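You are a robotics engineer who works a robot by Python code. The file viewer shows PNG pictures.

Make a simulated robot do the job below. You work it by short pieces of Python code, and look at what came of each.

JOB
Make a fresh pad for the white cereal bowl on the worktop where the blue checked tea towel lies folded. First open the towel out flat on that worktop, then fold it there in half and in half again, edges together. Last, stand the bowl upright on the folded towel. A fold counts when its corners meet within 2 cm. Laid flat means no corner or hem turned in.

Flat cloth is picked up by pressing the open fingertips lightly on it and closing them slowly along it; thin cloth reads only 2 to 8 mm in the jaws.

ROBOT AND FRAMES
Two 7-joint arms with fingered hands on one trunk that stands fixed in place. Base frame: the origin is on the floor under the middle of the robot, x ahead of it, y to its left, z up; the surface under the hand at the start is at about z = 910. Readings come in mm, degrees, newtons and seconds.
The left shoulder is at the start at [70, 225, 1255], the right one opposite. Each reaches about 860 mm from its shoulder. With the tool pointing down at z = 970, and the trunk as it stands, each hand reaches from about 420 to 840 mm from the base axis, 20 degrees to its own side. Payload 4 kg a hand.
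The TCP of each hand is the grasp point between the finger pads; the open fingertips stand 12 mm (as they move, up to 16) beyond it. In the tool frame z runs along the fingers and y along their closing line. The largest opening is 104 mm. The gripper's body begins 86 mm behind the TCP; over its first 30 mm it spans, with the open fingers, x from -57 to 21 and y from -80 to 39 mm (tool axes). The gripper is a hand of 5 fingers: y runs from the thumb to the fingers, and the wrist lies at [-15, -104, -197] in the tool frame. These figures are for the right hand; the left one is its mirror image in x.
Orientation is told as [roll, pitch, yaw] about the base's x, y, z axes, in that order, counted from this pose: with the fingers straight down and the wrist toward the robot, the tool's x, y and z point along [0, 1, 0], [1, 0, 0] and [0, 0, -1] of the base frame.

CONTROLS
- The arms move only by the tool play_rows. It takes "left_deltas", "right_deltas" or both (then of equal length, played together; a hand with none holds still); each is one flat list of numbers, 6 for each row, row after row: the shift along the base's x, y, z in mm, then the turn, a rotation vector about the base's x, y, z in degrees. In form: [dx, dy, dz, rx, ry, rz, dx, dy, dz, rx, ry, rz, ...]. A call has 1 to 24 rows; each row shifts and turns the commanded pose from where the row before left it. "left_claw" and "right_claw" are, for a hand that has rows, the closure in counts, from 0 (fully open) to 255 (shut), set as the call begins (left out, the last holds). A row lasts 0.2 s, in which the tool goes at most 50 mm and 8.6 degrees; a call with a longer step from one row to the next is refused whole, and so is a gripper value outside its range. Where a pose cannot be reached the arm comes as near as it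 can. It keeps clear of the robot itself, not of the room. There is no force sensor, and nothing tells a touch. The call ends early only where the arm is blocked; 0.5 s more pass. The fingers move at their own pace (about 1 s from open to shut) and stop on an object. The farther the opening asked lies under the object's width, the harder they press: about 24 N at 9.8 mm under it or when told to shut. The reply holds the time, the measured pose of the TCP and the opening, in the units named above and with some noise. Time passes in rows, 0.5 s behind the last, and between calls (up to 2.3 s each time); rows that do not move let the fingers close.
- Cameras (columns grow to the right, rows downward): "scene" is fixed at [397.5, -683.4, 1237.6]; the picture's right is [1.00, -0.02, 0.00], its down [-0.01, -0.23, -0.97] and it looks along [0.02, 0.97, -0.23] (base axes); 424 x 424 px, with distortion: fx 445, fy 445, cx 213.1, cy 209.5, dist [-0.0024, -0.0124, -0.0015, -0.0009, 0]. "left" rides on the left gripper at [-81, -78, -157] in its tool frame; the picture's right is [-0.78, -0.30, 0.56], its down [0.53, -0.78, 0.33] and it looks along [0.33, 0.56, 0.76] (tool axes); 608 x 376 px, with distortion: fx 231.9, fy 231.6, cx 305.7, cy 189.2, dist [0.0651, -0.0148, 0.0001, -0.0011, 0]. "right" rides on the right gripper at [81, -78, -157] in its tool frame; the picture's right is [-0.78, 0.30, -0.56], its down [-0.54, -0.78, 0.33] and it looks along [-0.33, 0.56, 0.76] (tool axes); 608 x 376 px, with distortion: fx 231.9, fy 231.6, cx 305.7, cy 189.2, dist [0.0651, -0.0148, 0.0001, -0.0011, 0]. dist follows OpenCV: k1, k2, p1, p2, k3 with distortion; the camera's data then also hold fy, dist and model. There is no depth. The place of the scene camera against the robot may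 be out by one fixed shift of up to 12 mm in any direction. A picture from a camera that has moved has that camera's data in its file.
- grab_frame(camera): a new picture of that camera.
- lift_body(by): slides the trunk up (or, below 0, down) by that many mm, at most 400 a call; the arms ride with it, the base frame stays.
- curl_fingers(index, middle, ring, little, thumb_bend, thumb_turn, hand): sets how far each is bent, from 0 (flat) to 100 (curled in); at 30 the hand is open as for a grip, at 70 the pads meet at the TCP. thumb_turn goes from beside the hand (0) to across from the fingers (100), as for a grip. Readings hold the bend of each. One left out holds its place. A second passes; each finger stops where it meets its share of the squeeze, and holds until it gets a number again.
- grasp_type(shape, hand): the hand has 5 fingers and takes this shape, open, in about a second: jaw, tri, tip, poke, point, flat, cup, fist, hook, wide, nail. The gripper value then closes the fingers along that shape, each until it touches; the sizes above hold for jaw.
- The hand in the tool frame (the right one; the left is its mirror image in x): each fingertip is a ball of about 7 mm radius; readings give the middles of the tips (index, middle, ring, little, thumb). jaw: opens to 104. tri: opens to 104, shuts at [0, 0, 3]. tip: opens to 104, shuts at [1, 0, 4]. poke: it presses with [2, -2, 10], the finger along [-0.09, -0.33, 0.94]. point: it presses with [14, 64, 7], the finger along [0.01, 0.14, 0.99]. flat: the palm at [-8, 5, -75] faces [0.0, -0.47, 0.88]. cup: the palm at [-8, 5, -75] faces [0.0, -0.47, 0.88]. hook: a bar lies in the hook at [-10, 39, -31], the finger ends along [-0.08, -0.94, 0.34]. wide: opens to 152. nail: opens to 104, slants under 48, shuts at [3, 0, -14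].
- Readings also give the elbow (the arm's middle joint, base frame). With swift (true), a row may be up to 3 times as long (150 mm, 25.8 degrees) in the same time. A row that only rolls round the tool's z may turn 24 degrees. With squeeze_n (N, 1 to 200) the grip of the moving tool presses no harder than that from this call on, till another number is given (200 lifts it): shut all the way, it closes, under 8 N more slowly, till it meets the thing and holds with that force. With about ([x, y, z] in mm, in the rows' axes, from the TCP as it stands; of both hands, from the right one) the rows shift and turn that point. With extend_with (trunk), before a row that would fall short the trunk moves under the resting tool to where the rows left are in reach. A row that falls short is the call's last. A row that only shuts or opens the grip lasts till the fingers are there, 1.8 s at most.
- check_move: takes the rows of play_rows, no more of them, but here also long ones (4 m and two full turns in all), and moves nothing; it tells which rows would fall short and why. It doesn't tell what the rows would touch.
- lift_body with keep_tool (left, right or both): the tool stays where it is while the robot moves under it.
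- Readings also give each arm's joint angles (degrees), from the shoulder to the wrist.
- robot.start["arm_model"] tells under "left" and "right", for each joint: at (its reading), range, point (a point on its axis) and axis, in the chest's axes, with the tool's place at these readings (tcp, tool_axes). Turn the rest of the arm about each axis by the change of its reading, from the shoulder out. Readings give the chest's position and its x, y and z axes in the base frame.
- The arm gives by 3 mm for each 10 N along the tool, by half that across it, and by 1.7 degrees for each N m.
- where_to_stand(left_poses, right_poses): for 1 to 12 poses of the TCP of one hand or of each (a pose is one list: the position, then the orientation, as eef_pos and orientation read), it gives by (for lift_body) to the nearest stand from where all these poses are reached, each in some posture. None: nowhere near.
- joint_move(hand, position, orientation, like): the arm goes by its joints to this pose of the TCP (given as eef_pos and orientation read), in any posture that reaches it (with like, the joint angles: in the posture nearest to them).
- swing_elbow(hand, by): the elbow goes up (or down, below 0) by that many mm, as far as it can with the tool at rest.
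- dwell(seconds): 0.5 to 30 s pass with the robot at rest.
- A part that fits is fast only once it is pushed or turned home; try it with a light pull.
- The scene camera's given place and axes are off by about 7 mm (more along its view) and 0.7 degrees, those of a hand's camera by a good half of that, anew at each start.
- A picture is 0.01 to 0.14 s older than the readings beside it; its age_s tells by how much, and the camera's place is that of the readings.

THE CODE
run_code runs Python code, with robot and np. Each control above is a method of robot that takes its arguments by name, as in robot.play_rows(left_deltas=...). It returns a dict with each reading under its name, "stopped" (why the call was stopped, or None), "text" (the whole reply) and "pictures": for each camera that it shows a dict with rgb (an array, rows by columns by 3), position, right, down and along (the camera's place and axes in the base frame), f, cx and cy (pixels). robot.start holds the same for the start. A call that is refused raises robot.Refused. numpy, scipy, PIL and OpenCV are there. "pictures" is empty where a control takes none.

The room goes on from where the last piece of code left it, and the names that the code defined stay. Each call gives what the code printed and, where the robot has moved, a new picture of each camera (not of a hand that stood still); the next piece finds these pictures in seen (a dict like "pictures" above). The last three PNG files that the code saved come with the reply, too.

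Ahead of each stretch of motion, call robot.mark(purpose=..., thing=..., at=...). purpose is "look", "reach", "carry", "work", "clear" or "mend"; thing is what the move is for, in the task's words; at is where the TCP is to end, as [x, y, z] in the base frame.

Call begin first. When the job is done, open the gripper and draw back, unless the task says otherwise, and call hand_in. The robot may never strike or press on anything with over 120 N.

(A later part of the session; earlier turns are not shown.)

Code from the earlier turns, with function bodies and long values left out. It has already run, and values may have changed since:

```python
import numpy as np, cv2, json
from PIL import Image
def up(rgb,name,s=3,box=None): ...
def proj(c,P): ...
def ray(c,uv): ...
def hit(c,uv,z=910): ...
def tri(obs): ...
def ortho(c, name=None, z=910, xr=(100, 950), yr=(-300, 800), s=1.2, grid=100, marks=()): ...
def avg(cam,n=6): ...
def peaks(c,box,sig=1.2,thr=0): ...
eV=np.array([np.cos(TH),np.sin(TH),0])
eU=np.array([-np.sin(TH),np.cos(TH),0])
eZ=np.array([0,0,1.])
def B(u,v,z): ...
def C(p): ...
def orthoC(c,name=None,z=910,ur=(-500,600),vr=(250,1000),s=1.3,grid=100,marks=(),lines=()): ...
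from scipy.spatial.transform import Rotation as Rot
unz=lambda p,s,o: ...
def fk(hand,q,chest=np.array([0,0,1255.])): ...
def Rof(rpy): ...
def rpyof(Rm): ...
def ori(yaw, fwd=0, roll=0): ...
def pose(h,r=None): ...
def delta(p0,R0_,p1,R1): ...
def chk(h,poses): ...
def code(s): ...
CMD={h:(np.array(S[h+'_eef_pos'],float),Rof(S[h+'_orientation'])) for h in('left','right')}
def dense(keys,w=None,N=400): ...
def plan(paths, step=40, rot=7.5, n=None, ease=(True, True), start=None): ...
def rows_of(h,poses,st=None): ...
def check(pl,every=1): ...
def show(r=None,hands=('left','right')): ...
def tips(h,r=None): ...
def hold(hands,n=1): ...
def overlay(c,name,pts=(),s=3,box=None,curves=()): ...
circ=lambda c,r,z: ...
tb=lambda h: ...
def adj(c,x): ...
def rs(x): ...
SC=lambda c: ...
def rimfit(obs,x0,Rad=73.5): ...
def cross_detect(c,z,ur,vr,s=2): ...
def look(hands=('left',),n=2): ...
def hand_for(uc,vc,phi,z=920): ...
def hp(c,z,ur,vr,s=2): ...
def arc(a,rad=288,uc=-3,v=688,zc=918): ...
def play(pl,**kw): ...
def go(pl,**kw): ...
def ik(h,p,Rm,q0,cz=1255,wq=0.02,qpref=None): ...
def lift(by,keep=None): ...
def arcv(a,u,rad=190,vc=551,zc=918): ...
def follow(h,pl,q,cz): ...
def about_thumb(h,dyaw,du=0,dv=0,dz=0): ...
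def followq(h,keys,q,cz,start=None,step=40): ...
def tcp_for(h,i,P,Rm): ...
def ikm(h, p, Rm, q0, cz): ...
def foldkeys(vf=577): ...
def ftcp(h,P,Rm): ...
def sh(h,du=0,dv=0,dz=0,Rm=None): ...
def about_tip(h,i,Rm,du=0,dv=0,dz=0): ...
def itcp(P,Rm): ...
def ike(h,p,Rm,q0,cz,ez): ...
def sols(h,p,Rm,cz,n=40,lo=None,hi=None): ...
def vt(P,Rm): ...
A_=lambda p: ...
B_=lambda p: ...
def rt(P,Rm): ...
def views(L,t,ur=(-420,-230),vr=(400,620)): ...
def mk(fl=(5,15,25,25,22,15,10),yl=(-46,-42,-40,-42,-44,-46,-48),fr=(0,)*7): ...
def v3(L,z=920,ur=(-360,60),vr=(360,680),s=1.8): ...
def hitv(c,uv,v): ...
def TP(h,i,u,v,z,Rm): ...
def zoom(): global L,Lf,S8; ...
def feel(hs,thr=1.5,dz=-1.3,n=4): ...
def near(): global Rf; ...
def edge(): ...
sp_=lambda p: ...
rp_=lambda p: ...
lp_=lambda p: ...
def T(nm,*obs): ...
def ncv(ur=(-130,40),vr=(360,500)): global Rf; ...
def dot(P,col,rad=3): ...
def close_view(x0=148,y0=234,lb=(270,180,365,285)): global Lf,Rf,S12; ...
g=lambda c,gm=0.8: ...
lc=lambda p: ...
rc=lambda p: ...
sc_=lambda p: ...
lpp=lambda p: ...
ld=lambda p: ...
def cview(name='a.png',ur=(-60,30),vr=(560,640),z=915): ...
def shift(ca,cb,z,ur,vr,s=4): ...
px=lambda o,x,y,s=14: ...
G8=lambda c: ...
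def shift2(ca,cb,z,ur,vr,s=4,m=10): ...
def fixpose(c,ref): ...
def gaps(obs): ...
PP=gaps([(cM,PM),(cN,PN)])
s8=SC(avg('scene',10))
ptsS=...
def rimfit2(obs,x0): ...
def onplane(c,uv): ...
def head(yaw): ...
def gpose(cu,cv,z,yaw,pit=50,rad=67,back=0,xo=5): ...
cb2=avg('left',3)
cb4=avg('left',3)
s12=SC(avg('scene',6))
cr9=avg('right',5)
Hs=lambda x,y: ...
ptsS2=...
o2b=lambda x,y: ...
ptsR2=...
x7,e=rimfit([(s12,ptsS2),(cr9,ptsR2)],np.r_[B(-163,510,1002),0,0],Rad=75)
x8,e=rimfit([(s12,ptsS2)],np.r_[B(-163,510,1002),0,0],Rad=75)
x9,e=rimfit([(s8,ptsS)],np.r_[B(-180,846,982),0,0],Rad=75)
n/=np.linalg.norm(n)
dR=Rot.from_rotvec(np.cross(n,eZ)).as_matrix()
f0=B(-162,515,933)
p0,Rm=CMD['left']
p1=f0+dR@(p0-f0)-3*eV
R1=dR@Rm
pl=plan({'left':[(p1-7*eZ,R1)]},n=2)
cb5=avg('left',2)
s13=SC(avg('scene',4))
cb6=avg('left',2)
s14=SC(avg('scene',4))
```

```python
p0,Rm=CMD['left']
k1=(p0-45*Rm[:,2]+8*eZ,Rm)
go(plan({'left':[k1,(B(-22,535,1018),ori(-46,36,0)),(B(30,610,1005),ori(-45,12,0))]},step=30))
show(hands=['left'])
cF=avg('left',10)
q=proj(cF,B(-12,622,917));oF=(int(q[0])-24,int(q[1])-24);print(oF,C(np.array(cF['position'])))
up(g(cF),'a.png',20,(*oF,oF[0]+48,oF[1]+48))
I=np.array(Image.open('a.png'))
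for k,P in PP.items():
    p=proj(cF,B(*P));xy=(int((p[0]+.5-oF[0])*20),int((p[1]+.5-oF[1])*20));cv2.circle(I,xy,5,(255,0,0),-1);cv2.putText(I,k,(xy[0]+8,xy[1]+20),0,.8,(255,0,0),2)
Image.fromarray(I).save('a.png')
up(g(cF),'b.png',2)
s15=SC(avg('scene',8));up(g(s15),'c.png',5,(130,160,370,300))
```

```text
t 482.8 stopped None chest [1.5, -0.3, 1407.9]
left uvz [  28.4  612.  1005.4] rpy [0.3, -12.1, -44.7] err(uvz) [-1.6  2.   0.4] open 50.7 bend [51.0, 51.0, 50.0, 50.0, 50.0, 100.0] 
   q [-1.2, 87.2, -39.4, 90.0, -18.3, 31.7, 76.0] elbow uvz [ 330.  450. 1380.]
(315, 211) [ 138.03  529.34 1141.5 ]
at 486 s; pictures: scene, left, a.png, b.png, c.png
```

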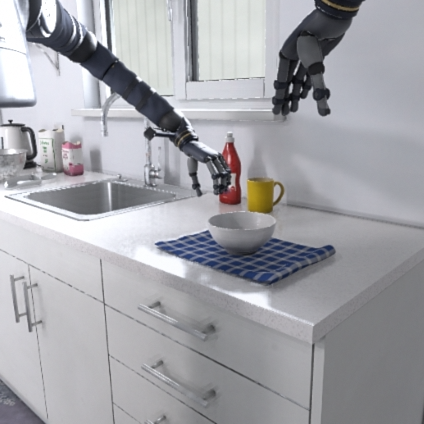

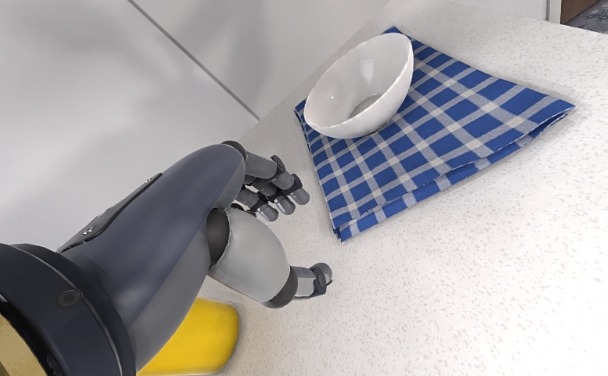

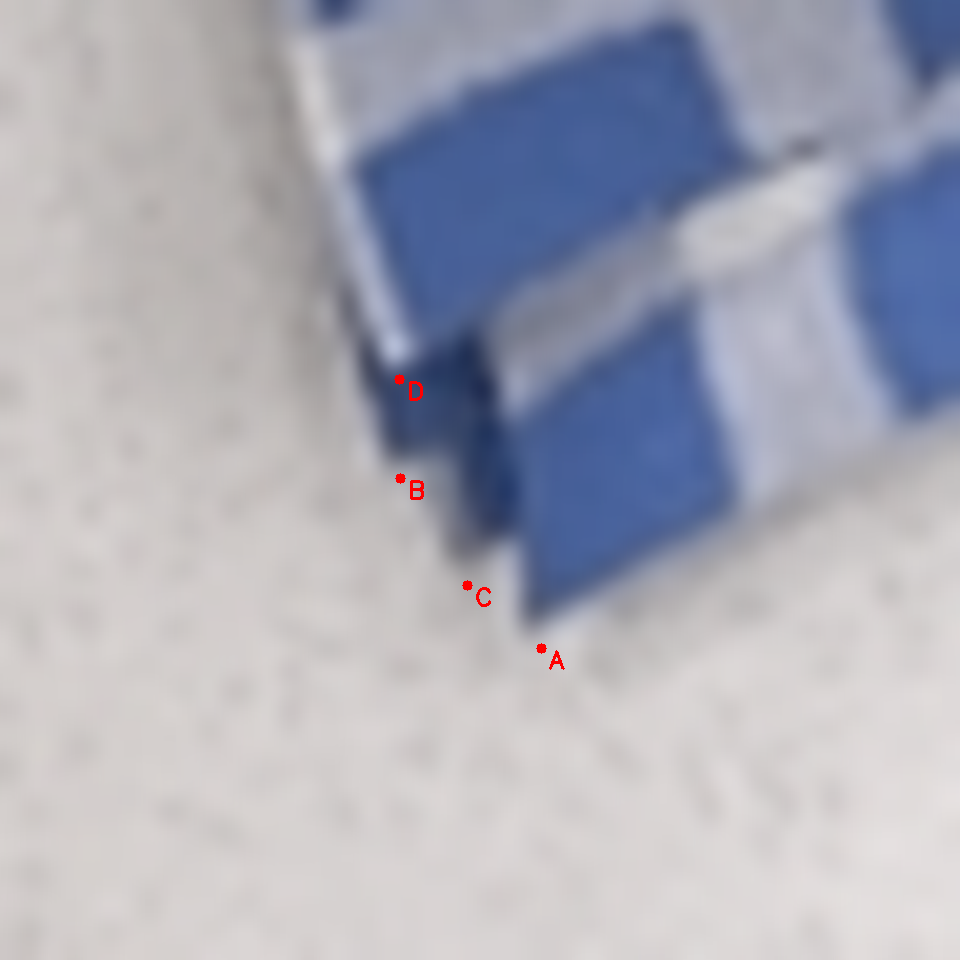

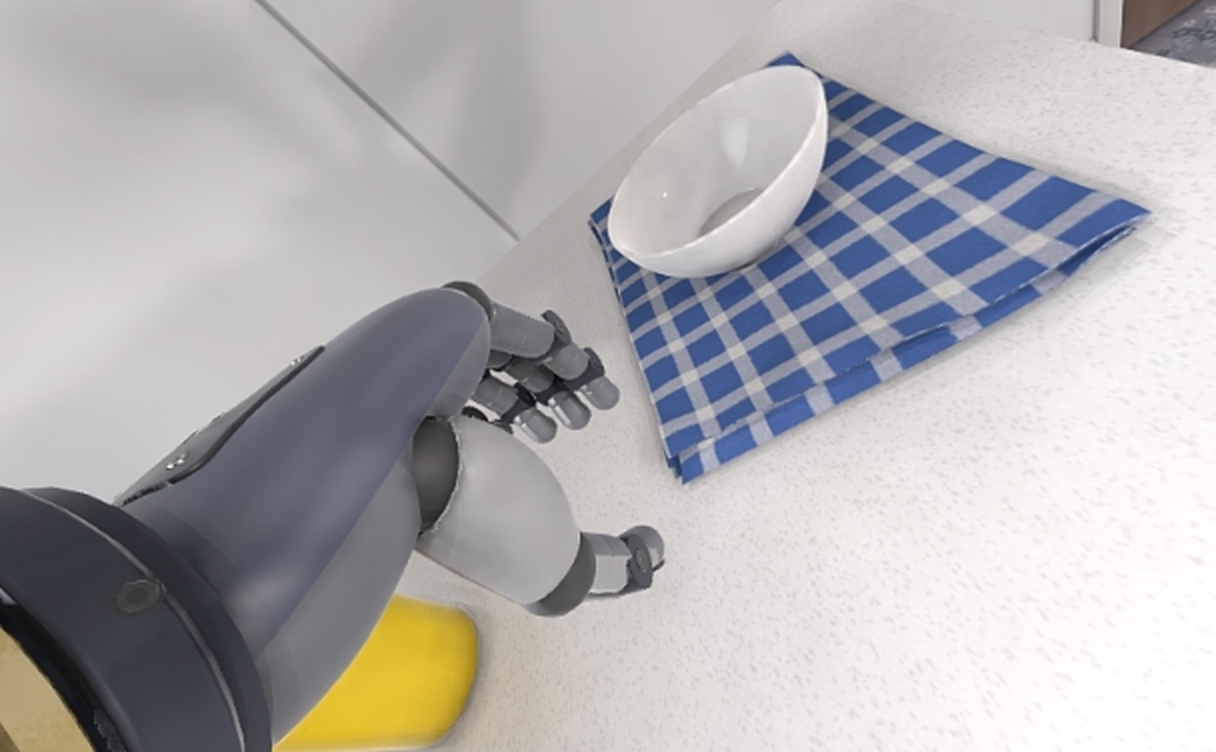

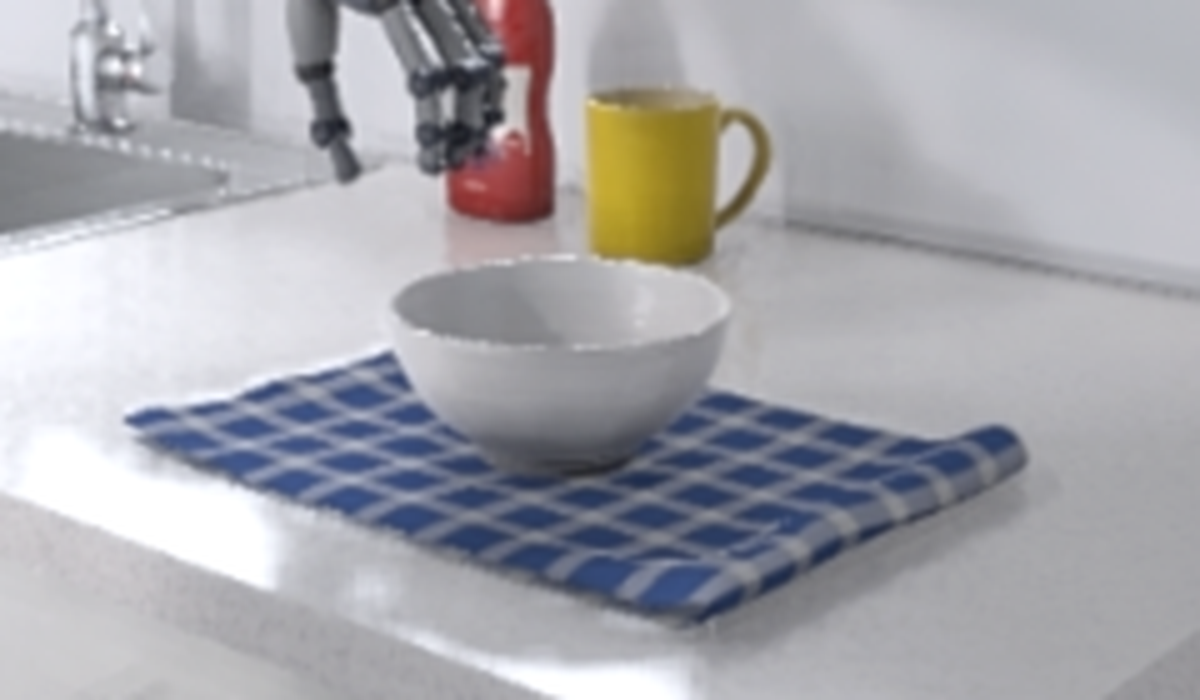

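```python
robot.mark(purpose='clear',thing='white cereal bowl',at=list(np.round(B(110,560,1095),1)))
go(plan({'left':[(B(110,560,1095),ori(-35,8,0))]},step=32),left_claw=0)
show()
sF=SC(avg('scene',8));up(g(sF),'a.png',3)
crF=avg('right',6);orthoC(crF,'b.png',z=918,ur=(-360,50),vr=(360,660),s=2.5,grid=50)
ptsF=[Hs(*p) for p in [(390,304),(410,330),(470,344),(560,349),(640,346),(700,335),(734,308),(715,283),(660,265),(570,255),(480,262),(415,280)]]
xF,e=rimfit([(s15,ptsF)],np.r_[B(-163,510,988),0,0],Rad=75);print(C(xF[:3]).round(1),'tilt',np.degrees(np.hypot(*xF[3:])).round(1),e)
s0=robot.start['pictures']['scene']['rgb'];Image.fromarray(np.hstack([np.asarray(s0),sF['rgb']])).resize((1696,848),Image.LANCZOS).save('c.png')
```

```text
t 487.8 stopped None chest [1.6, -0.5, 1407.8]
left uvz [ 110.5  561.2 1094.1] rpy [0.1, -8.3, -35.1] err(uvz) [ 0.5  1.2 -0.9] open 99.3 bend [30.0, 30.0, 30.0, 31.0, 33.0, 97.0] 
   q [11.5, 115.8, -67.7, 111.7, 24.6, 27.4, 47.2] elbow uvz [ 336.  411. 1534.]
right uvz [-386.2  376.3 1219.5] rpy [-0.3, 0.0, 110.1] err(uvz) [-0.2  0.3  0.5] open 97.6 bend [31.0, 30.0, 30.0, 32.0, 34.0, 97.0] 
   q [82.8, 21.5, -76.4, 74.7, 112.0, -78.9, -59.2] elbow uvz [-500.   37. 1370.]
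[-149.9  529.2  980.6] tilt 1.6 0.29167936889098545
at 490 s; pictures: scene, left, a.png, b.png, c.png
```

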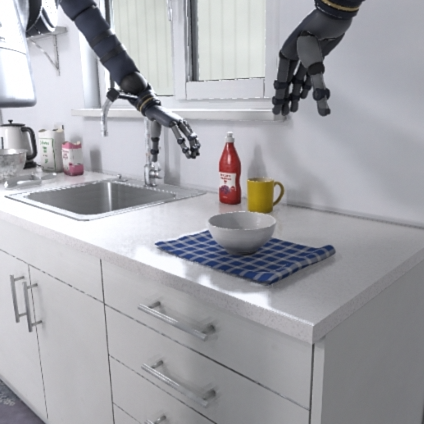

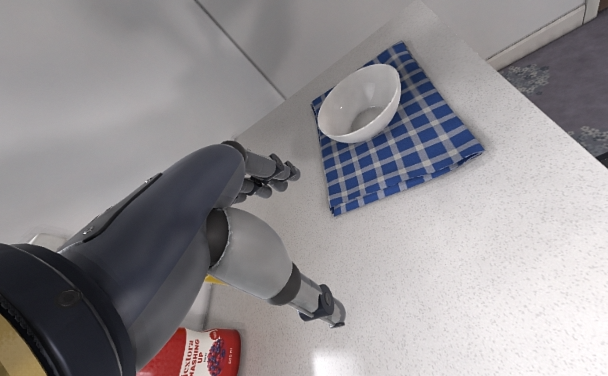

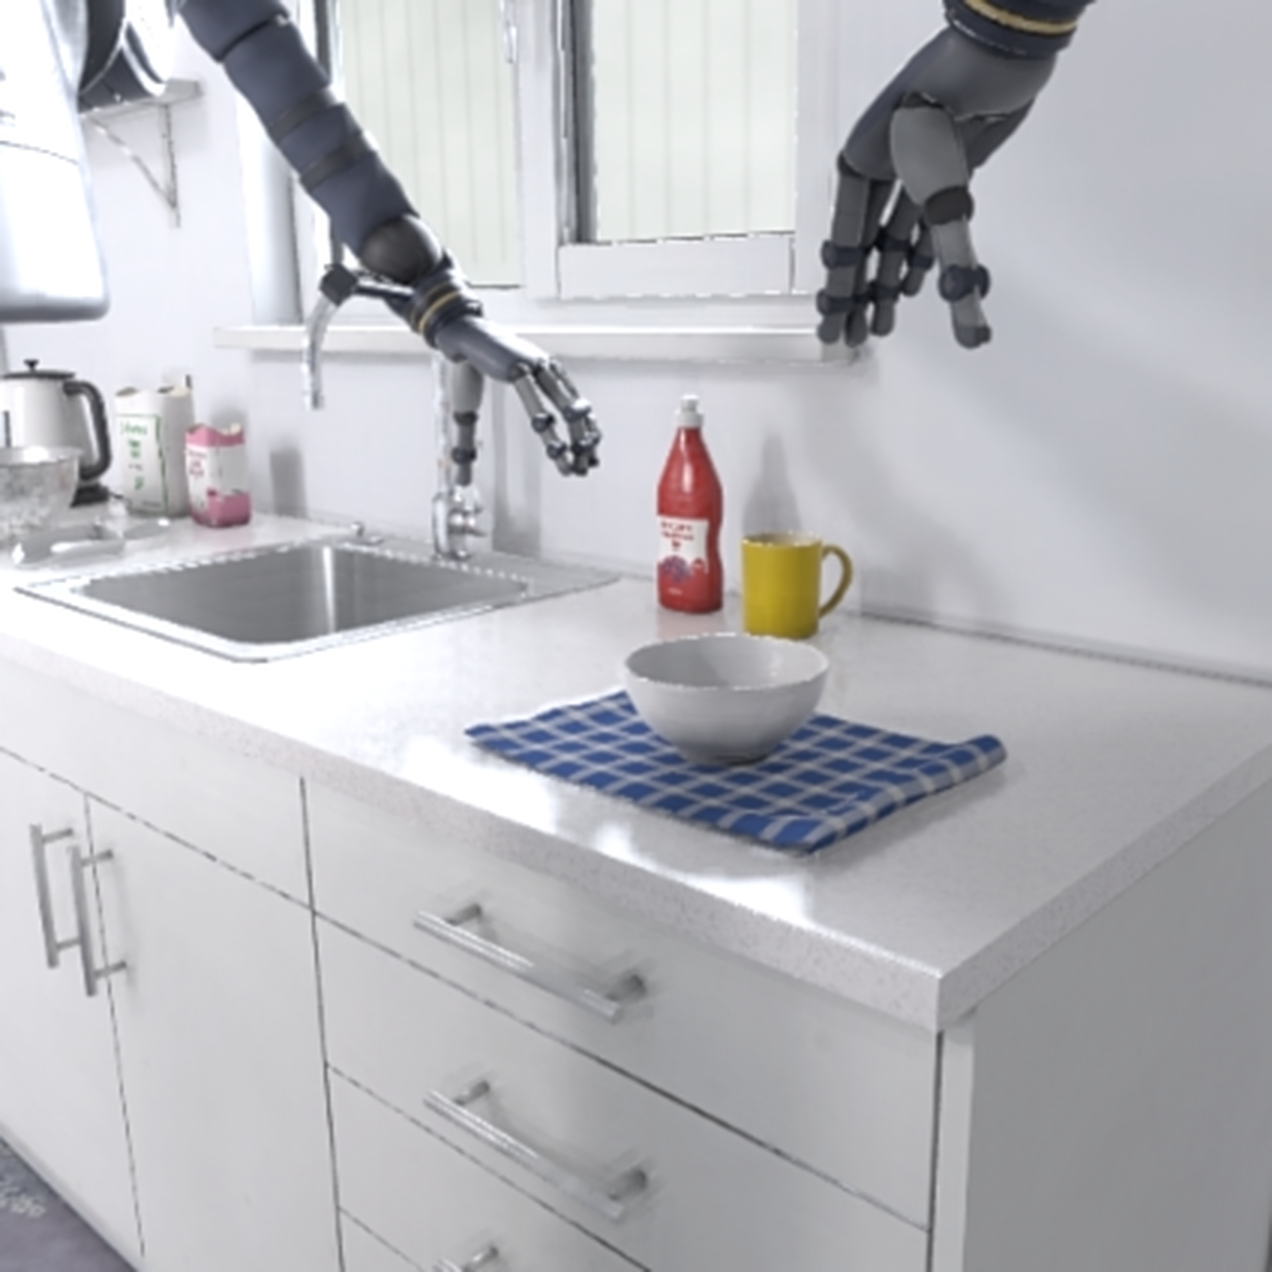

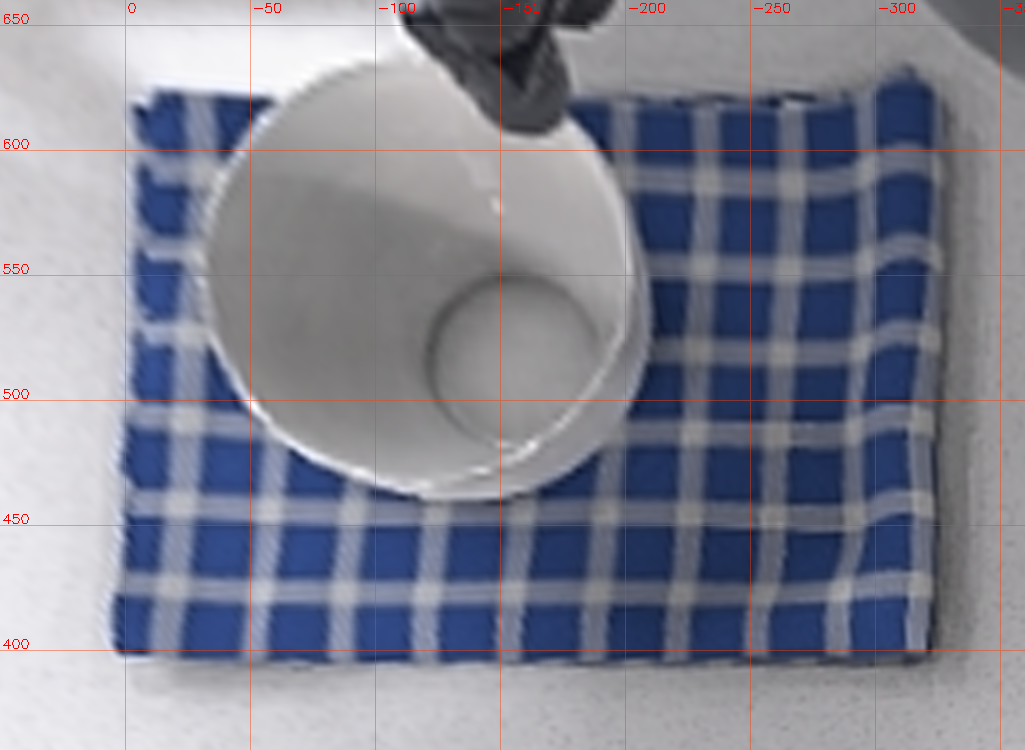

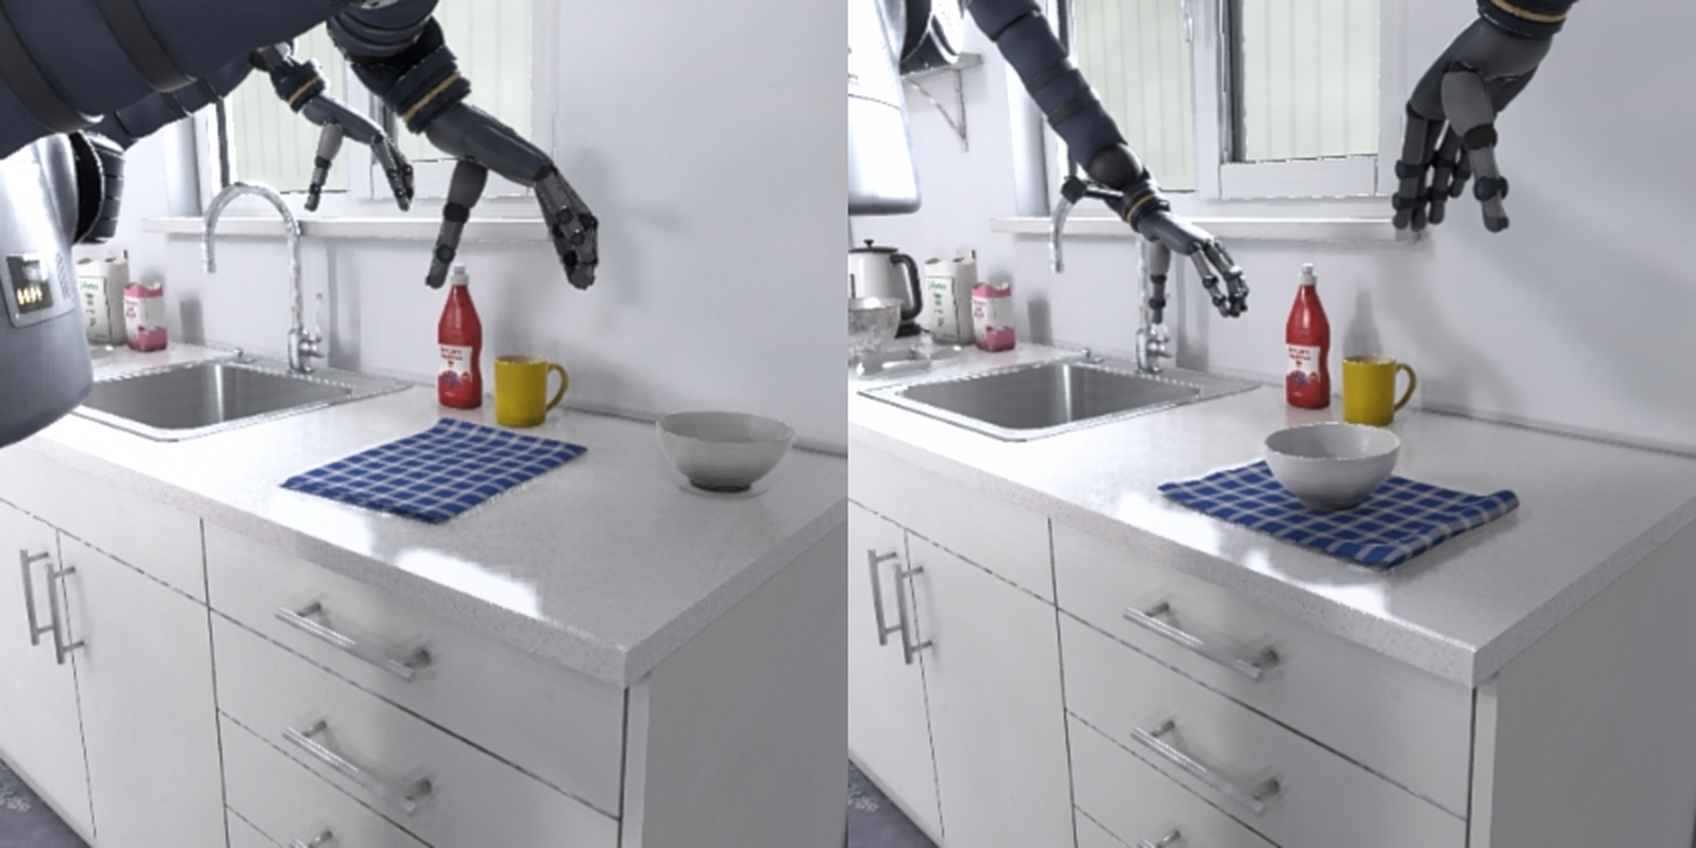

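Request:
hand_in()

```text
Handed in.
```

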